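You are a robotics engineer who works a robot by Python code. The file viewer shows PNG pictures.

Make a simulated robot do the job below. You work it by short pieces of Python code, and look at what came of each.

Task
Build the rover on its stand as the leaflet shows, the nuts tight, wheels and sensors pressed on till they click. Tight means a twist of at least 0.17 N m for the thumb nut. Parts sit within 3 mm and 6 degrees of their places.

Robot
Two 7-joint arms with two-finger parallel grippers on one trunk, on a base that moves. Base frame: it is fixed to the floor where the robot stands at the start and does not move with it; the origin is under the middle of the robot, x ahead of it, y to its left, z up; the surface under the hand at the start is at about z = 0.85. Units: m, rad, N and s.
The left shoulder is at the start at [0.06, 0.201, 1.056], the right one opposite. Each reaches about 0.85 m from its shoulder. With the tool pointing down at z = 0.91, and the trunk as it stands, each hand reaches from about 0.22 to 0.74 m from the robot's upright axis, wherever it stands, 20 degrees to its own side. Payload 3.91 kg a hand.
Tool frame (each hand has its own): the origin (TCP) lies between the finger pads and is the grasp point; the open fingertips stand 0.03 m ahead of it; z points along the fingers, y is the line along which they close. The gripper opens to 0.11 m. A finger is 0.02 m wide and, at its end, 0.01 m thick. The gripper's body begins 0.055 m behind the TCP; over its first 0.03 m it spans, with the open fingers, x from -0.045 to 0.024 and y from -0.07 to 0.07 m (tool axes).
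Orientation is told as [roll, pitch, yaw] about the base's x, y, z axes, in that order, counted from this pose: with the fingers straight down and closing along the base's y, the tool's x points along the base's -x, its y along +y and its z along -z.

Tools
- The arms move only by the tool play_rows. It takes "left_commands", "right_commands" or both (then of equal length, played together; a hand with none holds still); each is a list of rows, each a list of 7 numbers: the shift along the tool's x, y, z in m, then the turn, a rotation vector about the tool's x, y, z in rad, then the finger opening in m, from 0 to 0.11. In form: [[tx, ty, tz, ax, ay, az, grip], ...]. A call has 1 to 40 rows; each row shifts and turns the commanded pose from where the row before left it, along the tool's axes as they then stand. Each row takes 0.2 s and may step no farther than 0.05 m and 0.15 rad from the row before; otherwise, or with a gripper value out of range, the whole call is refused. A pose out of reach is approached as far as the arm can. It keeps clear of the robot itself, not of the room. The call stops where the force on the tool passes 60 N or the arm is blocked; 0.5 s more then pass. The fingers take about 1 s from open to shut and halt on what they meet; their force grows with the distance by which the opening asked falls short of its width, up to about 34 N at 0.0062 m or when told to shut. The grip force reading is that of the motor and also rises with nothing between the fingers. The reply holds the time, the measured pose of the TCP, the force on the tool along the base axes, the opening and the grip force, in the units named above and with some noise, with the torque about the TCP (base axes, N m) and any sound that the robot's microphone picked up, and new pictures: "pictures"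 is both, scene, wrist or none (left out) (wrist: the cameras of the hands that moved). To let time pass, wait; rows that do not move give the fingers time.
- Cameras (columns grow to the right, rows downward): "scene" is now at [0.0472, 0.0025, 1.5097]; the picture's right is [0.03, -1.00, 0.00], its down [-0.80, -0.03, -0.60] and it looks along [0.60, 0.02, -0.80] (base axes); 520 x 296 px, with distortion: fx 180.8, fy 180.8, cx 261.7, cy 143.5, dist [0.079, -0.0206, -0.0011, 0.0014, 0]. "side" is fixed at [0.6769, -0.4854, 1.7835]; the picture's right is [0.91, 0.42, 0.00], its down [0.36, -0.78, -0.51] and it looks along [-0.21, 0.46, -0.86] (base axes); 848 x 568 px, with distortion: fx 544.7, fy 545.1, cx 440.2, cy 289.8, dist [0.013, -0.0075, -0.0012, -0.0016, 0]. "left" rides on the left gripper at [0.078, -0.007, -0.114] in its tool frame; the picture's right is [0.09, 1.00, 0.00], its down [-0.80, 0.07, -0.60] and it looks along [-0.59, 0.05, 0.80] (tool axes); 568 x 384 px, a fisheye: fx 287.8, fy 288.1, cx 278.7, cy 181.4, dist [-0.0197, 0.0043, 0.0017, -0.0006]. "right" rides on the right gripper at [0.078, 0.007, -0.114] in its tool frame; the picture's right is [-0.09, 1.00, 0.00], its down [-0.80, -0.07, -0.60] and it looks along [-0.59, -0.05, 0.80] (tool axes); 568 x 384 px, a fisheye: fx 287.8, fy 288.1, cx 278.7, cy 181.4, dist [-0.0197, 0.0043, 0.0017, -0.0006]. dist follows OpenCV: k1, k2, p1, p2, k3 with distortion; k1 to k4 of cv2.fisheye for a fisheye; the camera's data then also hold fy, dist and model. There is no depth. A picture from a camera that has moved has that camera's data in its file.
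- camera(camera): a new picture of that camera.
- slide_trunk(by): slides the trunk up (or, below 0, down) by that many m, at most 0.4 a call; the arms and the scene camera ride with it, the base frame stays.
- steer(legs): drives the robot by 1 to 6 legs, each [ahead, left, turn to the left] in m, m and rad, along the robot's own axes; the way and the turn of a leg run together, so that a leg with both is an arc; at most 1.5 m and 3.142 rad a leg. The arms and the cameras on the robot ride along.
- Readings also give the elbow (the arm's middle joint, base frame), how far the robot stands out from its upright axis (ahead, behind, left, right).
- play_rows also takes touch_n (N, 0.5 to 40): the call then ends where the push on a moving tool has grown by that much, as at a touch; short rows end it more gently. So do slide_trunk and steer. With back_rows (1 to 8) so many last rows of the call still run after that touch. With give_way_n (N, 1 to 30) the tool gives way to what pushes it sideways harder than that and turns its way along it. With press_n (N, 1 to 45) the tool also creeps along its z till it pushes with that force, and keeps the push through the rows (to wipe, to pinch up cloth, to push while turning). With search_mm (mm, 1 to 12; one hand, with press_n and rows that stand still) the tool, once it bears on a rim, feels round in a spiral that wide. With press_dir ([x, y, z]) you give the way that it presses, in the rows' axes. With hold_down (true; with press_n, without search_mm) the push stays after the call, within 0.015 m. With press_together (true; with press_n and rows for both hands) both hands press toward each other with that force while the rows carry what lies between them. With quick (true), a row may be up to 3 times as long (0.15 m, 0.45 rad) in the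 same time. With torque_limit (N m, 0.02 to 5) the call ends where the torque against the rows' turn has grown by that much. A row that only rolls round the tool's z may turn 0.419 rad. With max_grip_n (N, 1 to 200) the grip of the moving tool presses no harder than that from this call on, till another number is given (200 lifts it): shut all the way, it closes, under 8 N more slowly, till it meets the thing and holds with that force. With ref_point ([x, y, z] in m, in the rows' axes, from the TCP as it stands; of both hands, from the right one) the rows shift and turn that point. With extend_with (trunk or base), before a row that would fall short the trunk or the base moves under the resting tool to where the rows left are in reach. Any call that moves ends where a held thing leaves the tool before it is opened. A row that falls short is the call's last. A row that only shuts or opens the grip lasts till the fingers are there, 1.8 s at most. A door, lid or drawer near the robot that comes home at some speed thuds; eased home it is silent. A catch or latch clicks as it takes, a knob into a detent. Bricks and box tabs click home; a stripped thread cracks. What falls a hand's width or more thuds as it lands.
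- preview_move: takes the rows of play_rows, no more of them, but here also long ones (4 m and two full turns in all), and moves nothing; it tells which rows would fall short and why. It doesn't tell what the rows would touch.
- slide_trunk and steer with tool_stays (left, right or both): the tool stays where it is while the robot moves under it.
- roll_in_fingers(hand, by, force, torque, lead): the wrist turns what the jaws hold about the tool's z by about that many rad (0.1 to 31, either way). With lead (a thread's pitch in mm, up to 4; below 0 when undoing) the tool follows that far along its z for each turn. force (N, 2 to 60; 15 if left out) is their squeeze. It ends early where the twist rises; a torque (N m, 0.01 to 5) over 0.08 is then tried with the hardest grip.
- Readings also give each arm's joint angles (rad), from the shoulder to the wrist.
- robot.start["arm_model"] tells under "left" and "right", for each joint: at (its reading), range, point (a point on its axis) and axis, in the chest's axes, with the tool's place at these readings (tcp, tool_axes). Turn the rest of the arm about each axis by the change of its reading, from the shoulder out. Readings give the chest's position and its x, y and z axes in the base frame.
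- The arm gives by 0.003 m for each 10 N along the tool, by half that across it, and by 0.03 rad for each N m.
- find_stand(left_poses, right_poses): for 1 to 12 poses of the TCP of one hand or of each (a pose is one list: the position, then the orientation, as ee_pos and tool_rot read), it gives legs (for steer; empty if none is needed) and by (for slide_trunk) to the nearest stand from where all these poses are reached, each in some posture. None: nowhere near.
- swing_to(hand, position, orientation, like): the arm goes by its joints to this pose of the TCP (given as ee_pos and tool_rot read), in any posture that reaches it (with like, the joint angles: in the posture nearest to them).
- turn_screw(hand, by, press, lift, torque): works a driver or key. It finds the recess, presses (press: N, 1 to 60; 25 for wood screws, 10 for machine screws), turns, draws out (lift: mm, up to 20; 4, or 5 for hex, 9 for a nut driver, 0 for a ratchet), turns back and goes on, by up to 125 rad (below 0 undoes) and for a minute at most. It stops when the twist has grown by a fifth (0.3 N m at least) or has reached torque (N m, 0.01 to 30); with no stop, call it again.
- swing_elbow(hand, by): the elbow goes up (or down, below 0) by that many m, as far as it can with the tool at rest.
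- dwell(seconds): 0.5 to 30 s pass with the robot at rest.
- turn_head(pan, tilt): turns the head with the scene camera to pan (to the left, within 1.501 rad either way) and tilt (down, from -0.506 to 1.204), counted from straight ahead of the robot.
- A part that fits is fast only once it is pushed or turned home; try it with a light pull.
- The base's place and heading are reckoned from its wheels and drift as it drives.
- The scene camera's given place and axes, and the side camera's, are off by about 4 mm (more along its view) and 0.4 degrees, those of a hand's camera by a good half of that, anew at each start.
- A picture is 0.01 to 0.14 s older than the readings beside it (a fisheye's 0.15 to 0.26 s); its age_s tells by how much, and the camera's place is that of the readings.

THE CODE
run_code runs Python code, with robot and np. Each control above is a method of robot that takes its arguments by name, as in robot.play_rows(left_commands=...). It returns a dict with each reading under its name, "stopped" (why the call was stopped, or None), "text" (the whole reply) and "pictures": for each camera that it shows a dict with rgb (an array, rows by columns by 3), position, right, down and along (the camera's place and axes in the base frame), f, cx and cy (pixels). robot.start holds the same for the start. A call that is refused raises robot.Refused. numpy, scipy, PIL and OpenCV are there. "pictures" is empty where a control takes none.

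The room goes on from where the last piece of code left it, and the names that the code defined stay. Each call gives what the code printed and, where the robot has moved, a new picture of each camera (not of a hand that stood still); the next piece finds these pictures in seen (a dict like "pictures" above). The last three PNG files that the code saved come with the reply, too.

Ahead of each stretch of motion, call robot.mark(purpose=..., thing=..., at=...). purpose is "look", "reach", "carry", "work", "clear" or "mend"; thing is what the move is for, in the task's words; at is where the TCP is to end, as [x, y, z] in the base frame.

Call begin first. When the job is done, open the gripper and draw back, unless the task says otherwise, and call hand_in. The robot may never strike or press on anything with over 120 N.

Request:
begin()

```text
The code runs in /workdir/runs/start0.
clock: 0.0
left_ee_pos: [0.4038, 0.1893, 1.1996]
left_tool_rot: [0.0, 0.003, 0.001]
left_wrist_force: [-0.1, 0.6, 0.6]
left_moment: [-0.03, -0.01, -0.01]
left_width: 0.1102
left_grip_force: 0.3
left_joint angles: [-0.37, 0.161, -0.005, 1.44, -0.326, 1.665, 0.354]
left_elbow: [0.1099, 0.2948, 1.3766]
right_ee_pos: [0.4131, -0.1669, 1.163]
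right_tool_rot: [0.0, 0.002, -0.001]
right_wrist_force: [0.2, 0.5, 0.2]
right_moment: [0.0, 0.0, -0.01]
right_width: 0.1099
right_grip_force: 0.1
right_joint angles: [-0.199, 0.209, 0.213, 1.524, -0.363, 1.559, 0.443]
right_elbow: [0.127, -0.3028, 1.3709]
trunk travel left (down, up): [-0.5, 0.09]
robot x, y, heading: [-0.0012, 0.0, -0.004]
stands out: [0.462, 0.287, 0.37, 0.376]
chest position: [0.0014, 0.0001, 1.0552]
chest axes: [[1.0, 0.0, -0.0014], [0.0, 1.0, 0.0], [0.0014, 0.0, 1.0]]
head pan, tilt: [0.033, 0.922]
at 0 s; pictures: scene, right, left, side
```

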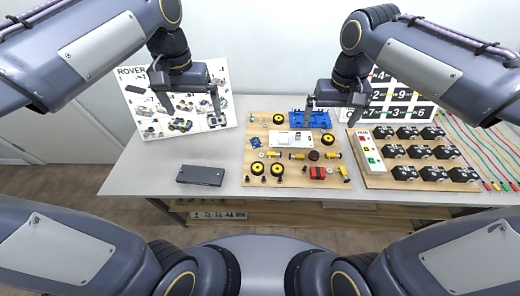

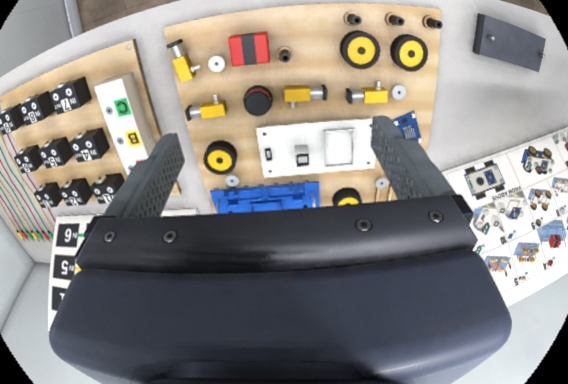

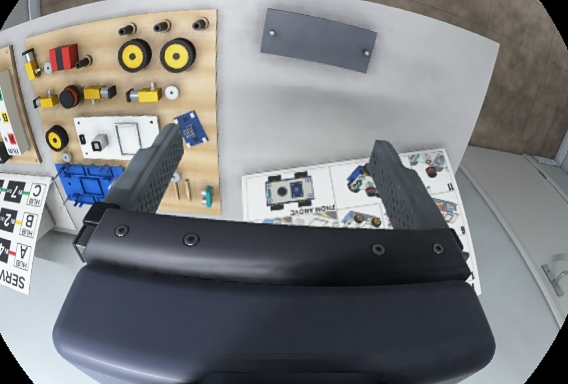

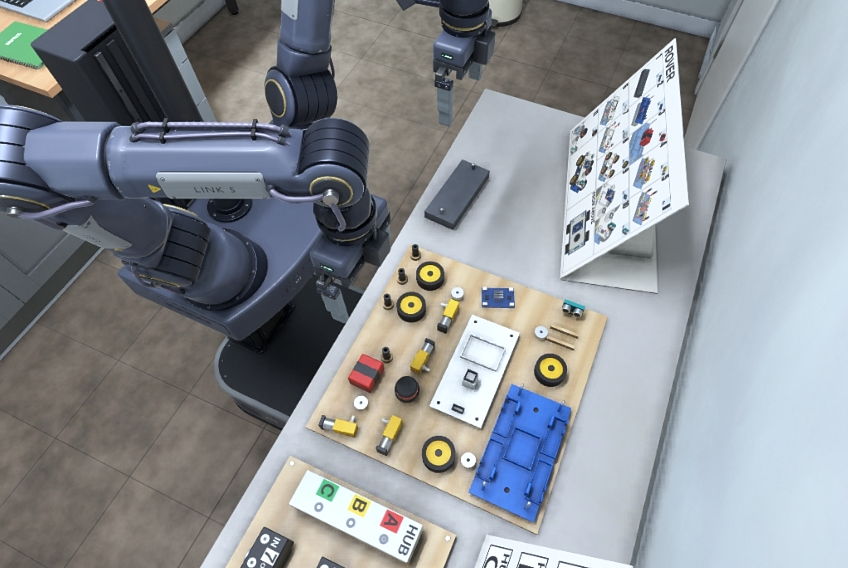

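```python
import cv2, json, os
from PIL import Image
print(os.getcwd())
S=robot.start
print(S.keys())
for k,v in S['pictures'].items():
    print(k,{a:(b if a!='rgb' else b.shape) for a,b in v.items()})
print(S['arm_model'])
def save(img,name,crop=None,scale=1):
    im=img
    if crop is not None:
        x0,y0,x1,y1=crop; im=img[y0:y1,x0:x1]
    if scale!=1:
        im=cv2.resize(im,None,fx=scale,fy=scale,interpolation=cv2.INTER_CUBIC)
    Image.fromarray(im).save(name)
P=S['pictures']
save(P['side']['rgb'],'a.png',(540,30,720,300),5)
save(P['side']['rgb'],'b.png',(300,230,620,540),4)
save(P['scene']['rgb'],'c.png',(100,45,250,150),8)
print([m for m in dir(robot) if not m.startswith('_')])
```

```text
/workdir/runs/start0
dict_keys(['stopped', 'text', 'clock', 'left_ee_pos', 'left_tool_rot', 'left_wrist_force', 'left_moment', 'left_width', 'left_grip_force', 'left_joint angles', 'left_elbow', 'right_ee_pos', 'right_tool_rot', 'right_wrist_force', 'right_moment', 'right_width', 'right_grip_force', 'right_joint angles', 'right_elbow', 'trunk travel left (down, up)', 'robot x, y, heading', 'stands out', 'chest position', 'chest axes', 'head pan, tilt', 'pictures', 'arm_model'])
scene {'position': array([0.0472, 0.0025, 1.5097]), 'right': array([ 0.0323, -0.9995,  0.    ]), 'down': array([-0.7968, -0.0257, -0.6036]), 'along': array([ 0.6033,  0.0195, -0.7973]), 'f': 180.8, 'cx': 261.7, 'cy': 143.5, 'fy': 180.8, 'dist': array([ 0.079 , -0.0206, -0.0011,  0.0014,  0.    ]), 'model': 'radial', 'age_s': 0.036, 'rgb': (296, 520, 3)}
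right {'position': array([ 0.3357, -0.1628,  1.2768]), 'right': array([ 0.0896,  0.9959, -0.0013]), 'down': array([ 0.8016, -0.0713,  0.5936]), 'along': array([ 0.5911, -0.0542, -0.8048]), 'f': 287.8, 'cx': 278.7, 'cy': 181.4, 'fy': 288.1, 'dist': array([-0.0197,  0.0043,  0.0017, -0.0006]), 'model': 'fisheye', 'age_s': 0.218, 'rgb': (384, 568, 3)}
left {'position': array([0.3247, 0.1829, 1.315 ]), 'right': array([-8.830e-02,  9.961e-01,  7.000e-04]), 'down': array([0.8025, 0.0707, 0.5925]), 'along': array([ 0.5902,  0.0529, -0.8056]), 'f': 287.8, 'cx': 278.7, 'cy': 181.4, 'fy': 288.1, 'dist': array([-0.0197,  0.0043,  0.0017, -0.0006]), 'model': 'fisheye', 'age_s': 0.192, 'rgb': (384, 568, 3)}
side {'position': array([ 0.6769, -0.4854,  1.7835]), 'right': array([0.9079, 0.4192, 0.    ]), 'down': array([ 0.3602, -0.7801, -0.5116]), 'along': array([-0.2145,  0.4645, -0.8592]), 'f': 544.7, 'cx': 440.2, 'cy': 289.8, 'fy': 545.1, 'dist': array([ 0.013 , -0.0075, -0.0012, -0.0016,  0.    ]), 'model': 'radial', 'age_s': 0.082, 'rgb': (568, 848, 3)}
{'left': {'at': [-0.37018, 0.16022, -0.00489, 1.44059, -0.3269, 1.6647, 0.35465], 'range': [[-2.25147, 2.25147], [-1.46608, 2.05949], [-2.56563, 2.56563], [0.03491, 2.6529], [-2.86234, 2.86234], [-2.00713, 2.00713], [-3.00197, 3.00197]], 'point': [[0.0587, 0.1462, -0.1509], [0.0585, 0.2014, 0.0003], [0.0734, 0.2302, 0.0964], [0.1083, 0.2975, 0.3205], [0.2015, 0.2629, 0.3301], [0.3996, 0.1896, 0.3503], [0.3997, 0.1896, 0.2803]], 'axis': [[-0.0013, 0.3429, 0.9394], [0.3622, 0.8758, -0.3191], [-0.1474, -0.2842, -0.9474], [0.3578, 0.8776, -0.319], [-0.9335, 0.3458, -0.0955], [0.3473, 0.9377, 0.0006], [-0.0019, 0.0, 1.0]], 'slides': [False, False, False, False, False, False, False], 'tcp': [0.3999, 0.1896, 0.1453], 'tool_axes': [[-1.0, 0.0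, -0.0019], [0.0, 1.0, 0.0], [0.0019, 0.0, -1.0]]}, 'right': {'at': [-0.19949, 0.20926, 0.21328, 1.52367, -0.36355, 1.55945, 0.44314], 'range': [[-2.25147, 2.25147], [-1.46608, 2.05949], [-2.56563, 2.56563], [0.03491, 2.6529], [-2.86234, 2.86234], [-2.00713, 2.00713], [-3.00197, 3.00197]], 'point': [[0.0587, -0.1462, -0.1509], [0.0585, -0.2014, 0.0003], [0.079, -0.2315, 0.0949], [0.1269, -0.3017, 0.3157], [0.2171, -0.259, 0.3148], [0.4089, -0.1682, 0.3128], [0.409, -0.1682, 0.2428]], 'axis': [[0.0013, 0.3429, -0.9394], [-0.1986, 0.9207, 0.3358], [0.2024, -0.2968, 0.9333], [-0.397, 0.8463, 0.3552], [0.9038, 0.428, -0.0095], [-0.428, 0.9038, -0.0005], [0.0019, 0.0004, -1.0]], 'slides': [False, False, False, False, False, False, False], 'tcp': [0.4093, -0.1681, 0.1078], 'tool_axes': [[-1.0, 0.0008, -0.0019], [0.0008, 1.0, 0.0004], [0.0019, 0.0004, -1.0]]}}
['Refused', 'start']
at 0 s; pictures: a.png, b.png, c.png
```

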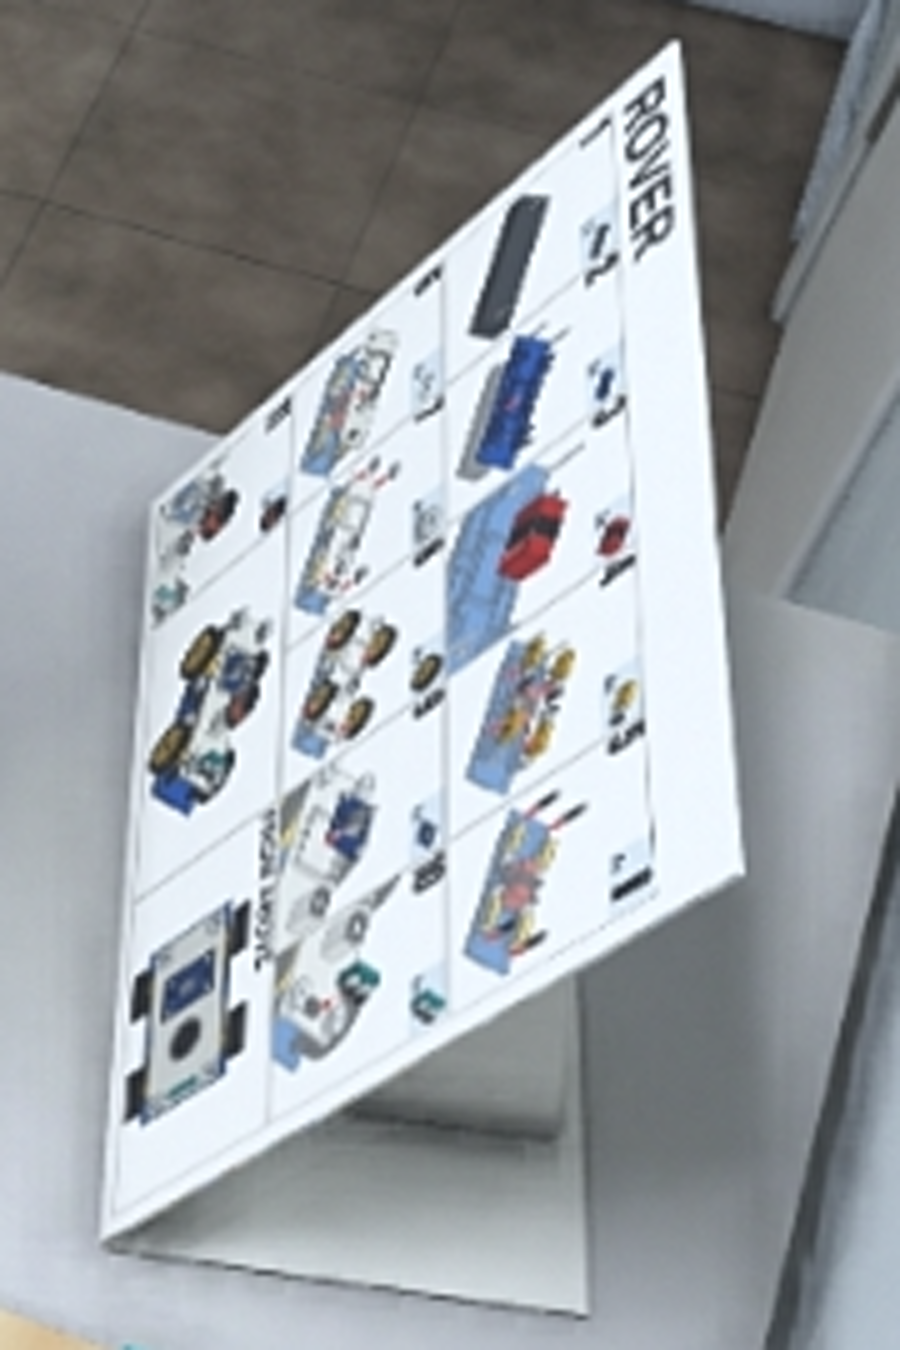

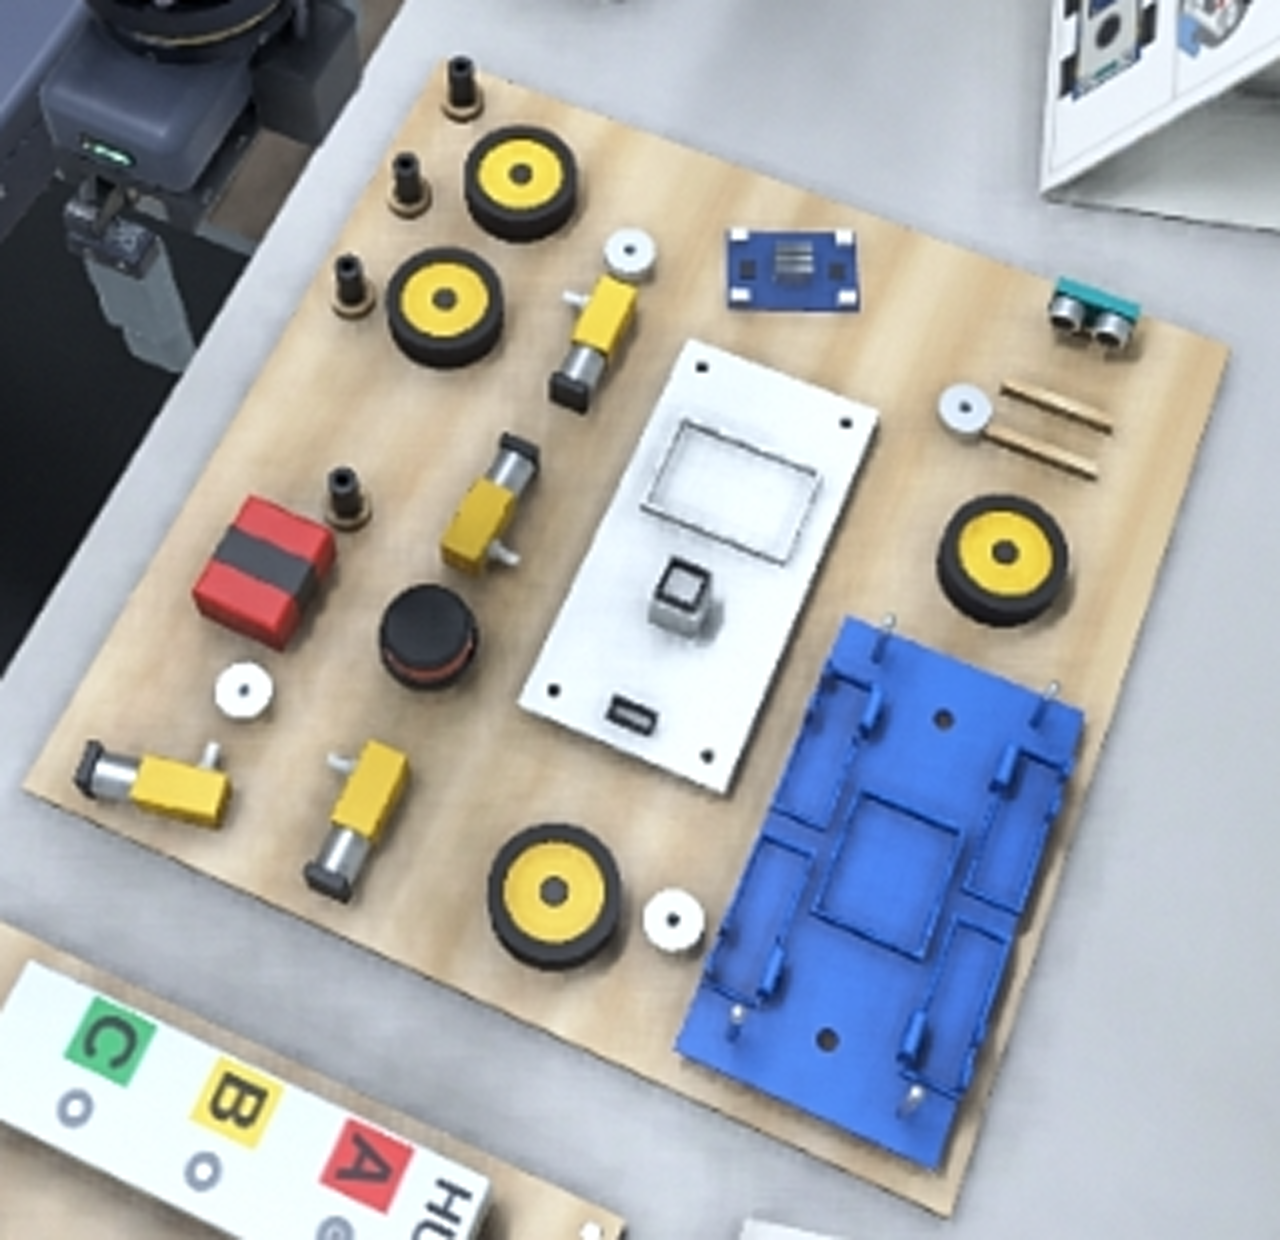

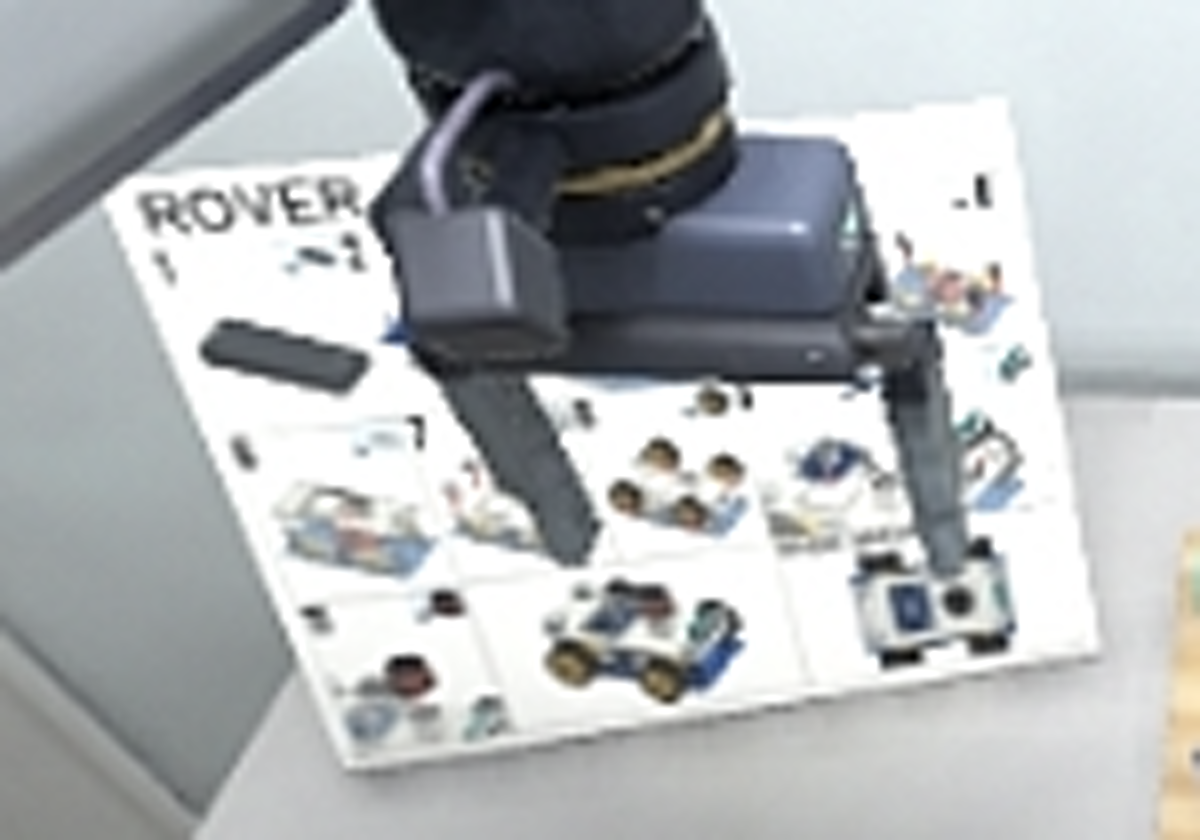

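```python
from scipy.spatial.transform import Rotation as Rot
from scipy.optimize import least_squares
def Kd(c):
    return np.array([[c['f'],0,c['cx']],[0,c['fy'],c['cy']],[0,0,1.]]),np.array(c['dist'],float)
def Rc(c):
    R=np.stack([c['right'],c['down'],c['along']],1).astype(float)
    U,_,Vt=np.linalg.svd(R); return U@Vt
def proj(c,Pw):
    Pw=np.asarray(Pw,float); sh=Pw.shape[:-1]
    X=(Pw.reshape(-1,3)-c['position'])@Rc(c)
    d=c['dist']
    if c['model']=='fisheye':
        r=np.hypot(X[:,0],X[:,1])+1e-12; th=np.arctan2(r,X[:,2])
        t2=th*th; td=th*(1+d[0]*t2+d[1]*t2**2+d[2]*t2**3+d[3]*t2**4)
        u=c['f']*td*X[:,0]/r+c['cx']; v=c['fy']*td*X[:,1]/r+c['cy']
    else:
        x=X[:,0]/X[:,2]; y=X[:,1]/X[:,2]; r2=x*x+y*y
        k=1+d[0]*r2+d[1]*r2**2+d[4]*r2**3
        u=c['f']*(x*k+2*d[2]*x*y+d[3]*(r2+2*x*x))+c['cx']
        v=c['fy']*(y*k+d[2]*(r2+2*y*y)+2*d[3]*x*y)+c['cy']
    return np.stack([u,v],-1).reshape(sh+(2,))
def ray(c,uv):
    uv=np.asarray(uv,float).reshape(-1,1,2); K,d=Kd(c)
    if c['model']=='fisheye':
        x=(uv[:,0,0]-c['cx'])/c['f']; y=(uv[:,0,1]-c['cy'])/c['fy']; td=np.hypot(x,y)+1e-12; th=td.copy()
        for i in range(20):
            t2=th*th; th=td/(1+d[0]*t2+d[1]*t2**2+d[2]*t2**3+d[3]*t2**4)
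        D=np.stack([np.sin(th)*x/td,np.sin(th)*y/td,np.cos(th)],1)
    else:
        n=cv2.undistortPointsIter(uv,K,d,None,None,(cv2.TERM_CRITERIA_COUNT,50,0))[:,0]
        D=np.c_[n,np.ones(len(n))]; D/=np.linalg.norm(D,axis=1)[:,None]
    return D@Rc(c).T
def onz(c,uv,z):
    D=ray(c,uv); t=(z-c['position'][2])/D[:,2]
    return (c['position']+D*t[:,None]).squeeze()
def tri(obs):
    A=np.zeros((3,3));b=np.zeros(3)
    for c,uv in obs:
        d=ray(c,uv)[0]; M=np.eye(3)-np.outer(d,d); A+=M; b+=M@c['position']
    X=np.linalg.solve(A,b)
    return X,[np.round(proj(c,X)-np.array(uv),1) for c,uv in obs]
def avg(name,n=8):
    ims=[]
    for i in range(n):
        r=robot.camera(camera=name); c=r['pictures'][name]; ims.append(c['rgb'].astype(float))
    c=dict(c); c['rgb']=np.clip(np.mean(ims,0)+.5,0,255).astype(np.uint8); c['std']=np.std(ims,0).mean()
    return c
def rect(c,o,ex,ey,w,h,res):
    xs=(np.arange(int(w/res)))*res; ys=np.arange(int(h/res))*res
    G=np.asarray(o)[None,None]+xs[None,:,None]*np.asarray(ex)+ys[:,None,None]*np.asarray(ey)
    uv=proj(c,G).astype(np.float32)
    return cv2.remap(c['rgb'],uv[...,0],uv[...,1],cv2.INTER_CUBIC)
np.set_printoptions(precision=4,suppress=True,linewidth=160)
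r=robot.camera(camera='side'); print(r['text']); print(r.keys())
A0={k:avg(k,10) for k in ['side','scene','left','right']}
for k in A0: print(k,A0[k]['std'],A0[k]['position'],A0[k]['along'])
# leaflet corners
sd=lambda x,y:(540+x/5-0.4,30+y/5-0.4); sc=lambda x,y:(100+x/8-0.44,45+y/8-0.44)
cor=[]
for a,b in [((678,40),(103,180)),((744,872),(1005,97)),((102,1243),(1099,652)),((152,503),(347,768))]:
    X,e=tri([(A0['side'],sd(*a)),(A0['scene'],sc(*b))]); print(X,e); cor.append(X)
src=np.float32([sd(678,40),sd(744,872),sd(102,1243),sd(152,503)])
dst=np.float32([[0,0],[1500,0],[1500,1100],[0,1100]])
H=cv2.getPerspectiveTransform(src,dst)
save(cv2.warpPerspective(A0['side']['rgb'],H,(1500,1100),flags=cv2.INTER_LANCZOS4),'a.png')
save(A0['left']['rgb'][::-1,::-1].copy(),'b.png',None,2.5)
save(A0['right']['rgb'][::-1,::-1].copy(),'c.png',None,2.5)
```

```text
taken
dict_keys(['stopped', 'text', 'taken', 'pictures'])
side 0.7049448792421869 [ 0.6769 -0.4854  1.7835] [-0.2145  0.4645 -0.8592]
scene 0.6874558267065013 [0.0472 0.0025 1.5097] [ 0.6033  0.0195 -0.7973]
left 7.4358434364212895 [0.3247 0.1829 1.315 ] [ 0.5902  0.0529 -0.8056]
right 5.289924269194418 [ 0.3357 -0.1628  1.2768] [ 0.5911 -0.0542 -0.8048]
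[0.688  0.5868 1.1158] [array([-0.4,  0.8]), array([-0.5, -0.4])]
[0.7988 0.1812 1.114 ] [array([-0.6,  0.8]), array([-0.3, -0.3])]
[0.6519 0.1451 0.8489] [array([-0.3,  0.3]), array([-0.1, -0.1])]
[0.5415 0.5506 0.8551] [array([-0. ,  0.1]), array([-0., -0.])]
at 0 s; pictures: a.png, b.png, c.png
```

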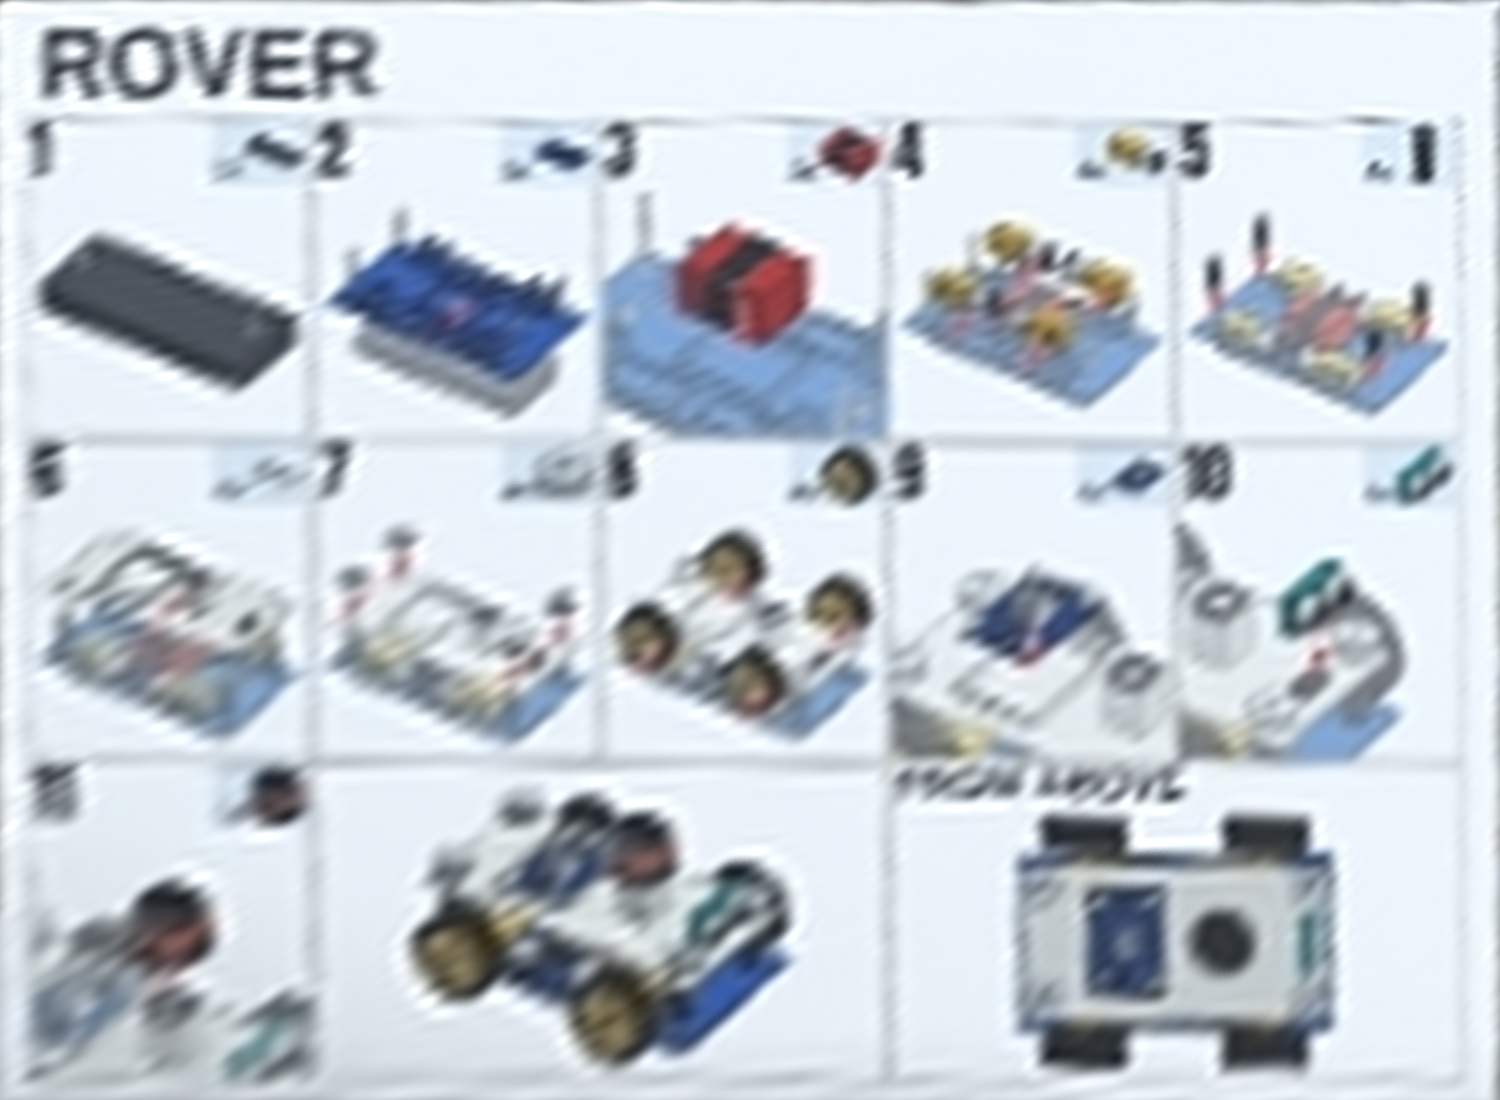

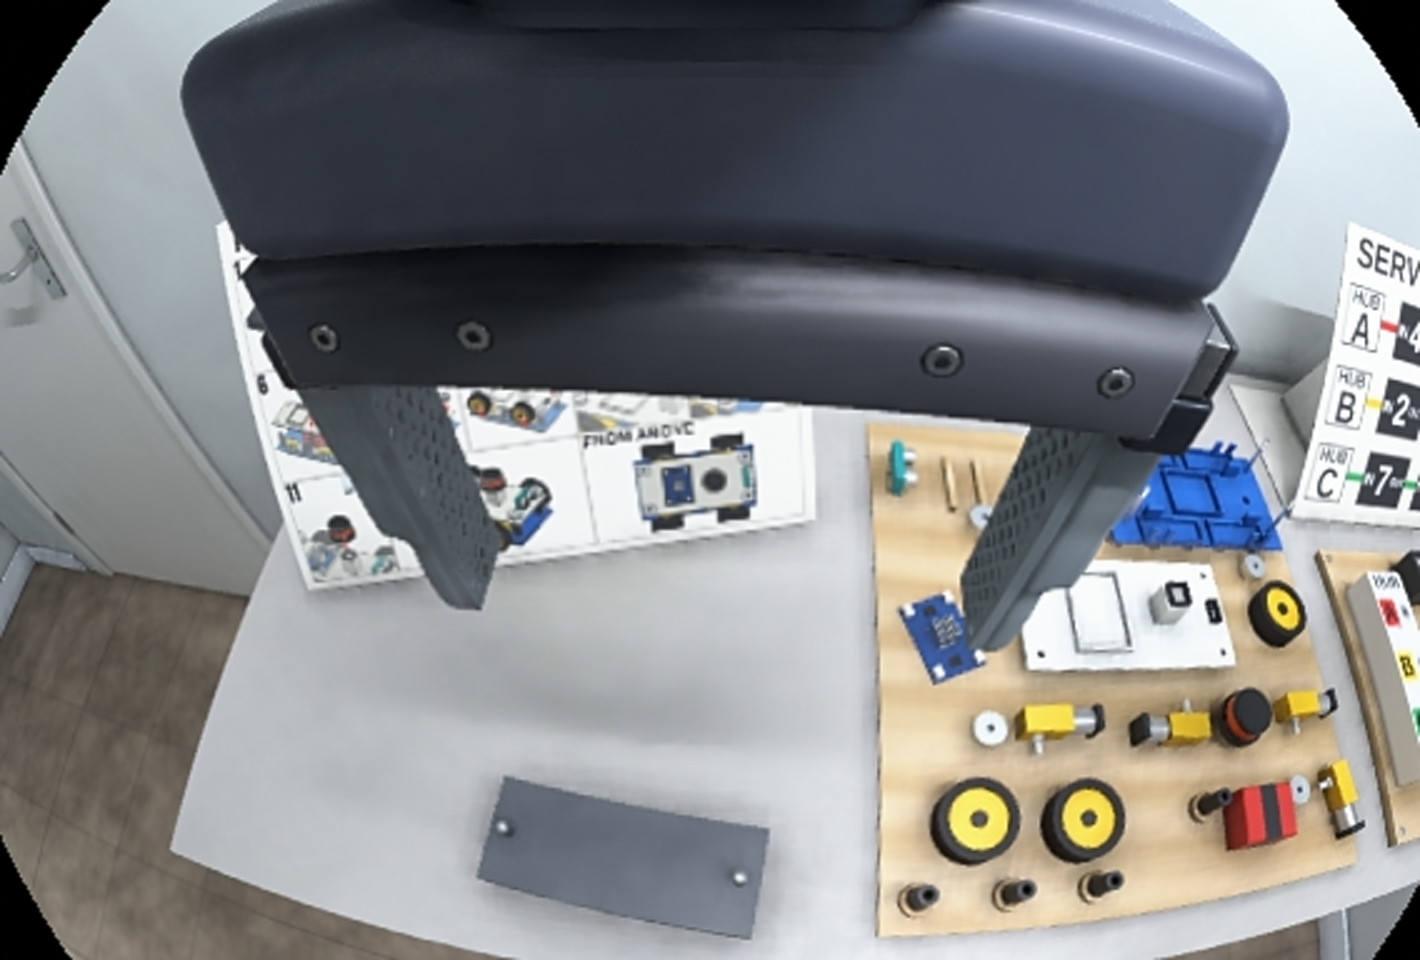

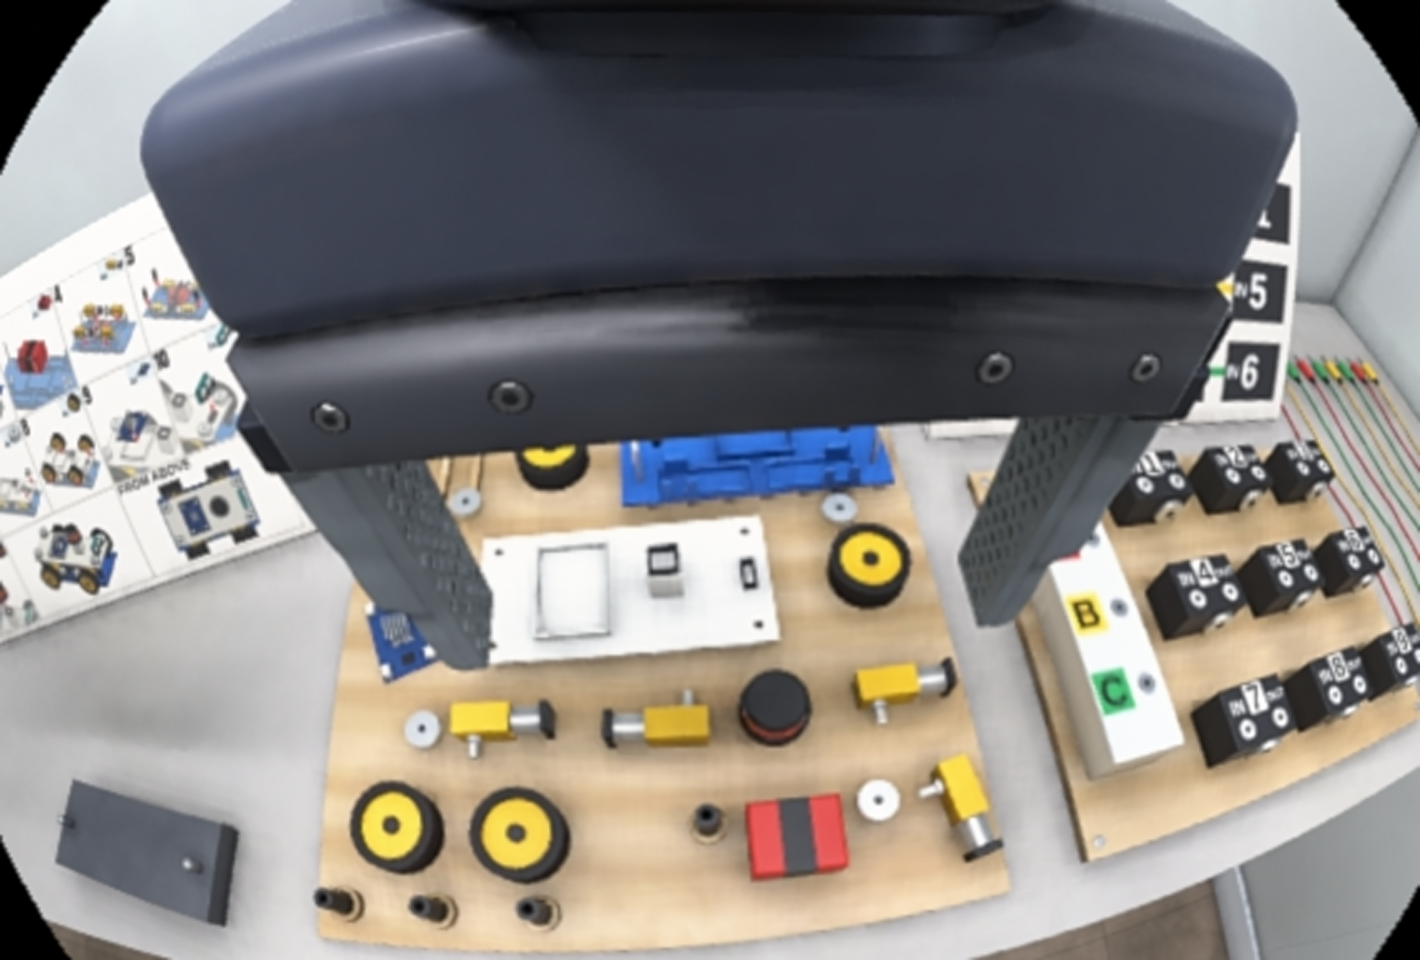

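```python
def topv(c,z,x0,x1,y0,y1,res,grid=0.05):
    # picture: up=+x, left=+y
    im=rect(c,[x1,y1,z],[0,-1,0],[-1,0,0],y1-y0,x1-x0,res).copy()
    if grid:
        for x in np.arange(np.ceil(x0/grid)*grid,x1,grid):
            v=int(round((x1-x)/res)); cv2.line(im,(0,v),(14,v),(255,0,0),1); cv2.putText(im,'%.3f'%x,(16,v+4),0,0.4,(255,0,0),1)
            for y in np.arange(np.ceil(y0/grid)*grid,y1,grid):
                u=int(round((y1-y)/res)); cv2.drawMarker(im,(u,v),(255,0,255),cv2.MARKER_CROSS,5,1)
        for y in np.arange(np.ceil(y0/grid)*grid,y1,grid):
            u=int(round((y1-y)/res)); cv2.line(im,(u,0),(u,14),(255,0,0),1); cv2.putText(im,'%.3f'%y,(u-18,26),0,0.4,(255,0,0),1)
    return im
save(topv(A0['side'],0.855,0.30,0.82,-0.38,0.42,0.0005),'a.png')
ims=[robot.camera(camera='left')['pictures']['left'] for i in range(5)]
print([ (i['rgb'].mean(),i['age_s']) for i in ims])
print([i['position'] for i in ims])
save(topv(A0['left'],0.855,0.30,0.82,-0.38,0.42,0.0005),'b.png')
save(topv(A0['right'],0.855,0.30,0.82,-0.38,0.42,0.0005),'c.png')
```

```text
[(np.float64(137.26242939407277), 0.192), (np.float64(132.4806017092136), 0.192), (np.float64(127.53306710925274), 0.192), (np.float64(141.52038707942097), 0.192), (np.float64(129.6529168500587), 0.192)]
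[array([0.3247, 0.1829, 1.315 ]), array([0.3247, 0.1829, 1.315 ]), array([0.3247, 0.1829, 1.315 ]), array([0.3247, 0.1829, 1.315 ]), array([0.3247, 0.1829, 1.315 ])]
at 0 s; pictures: a.png, b.png, c.png
```

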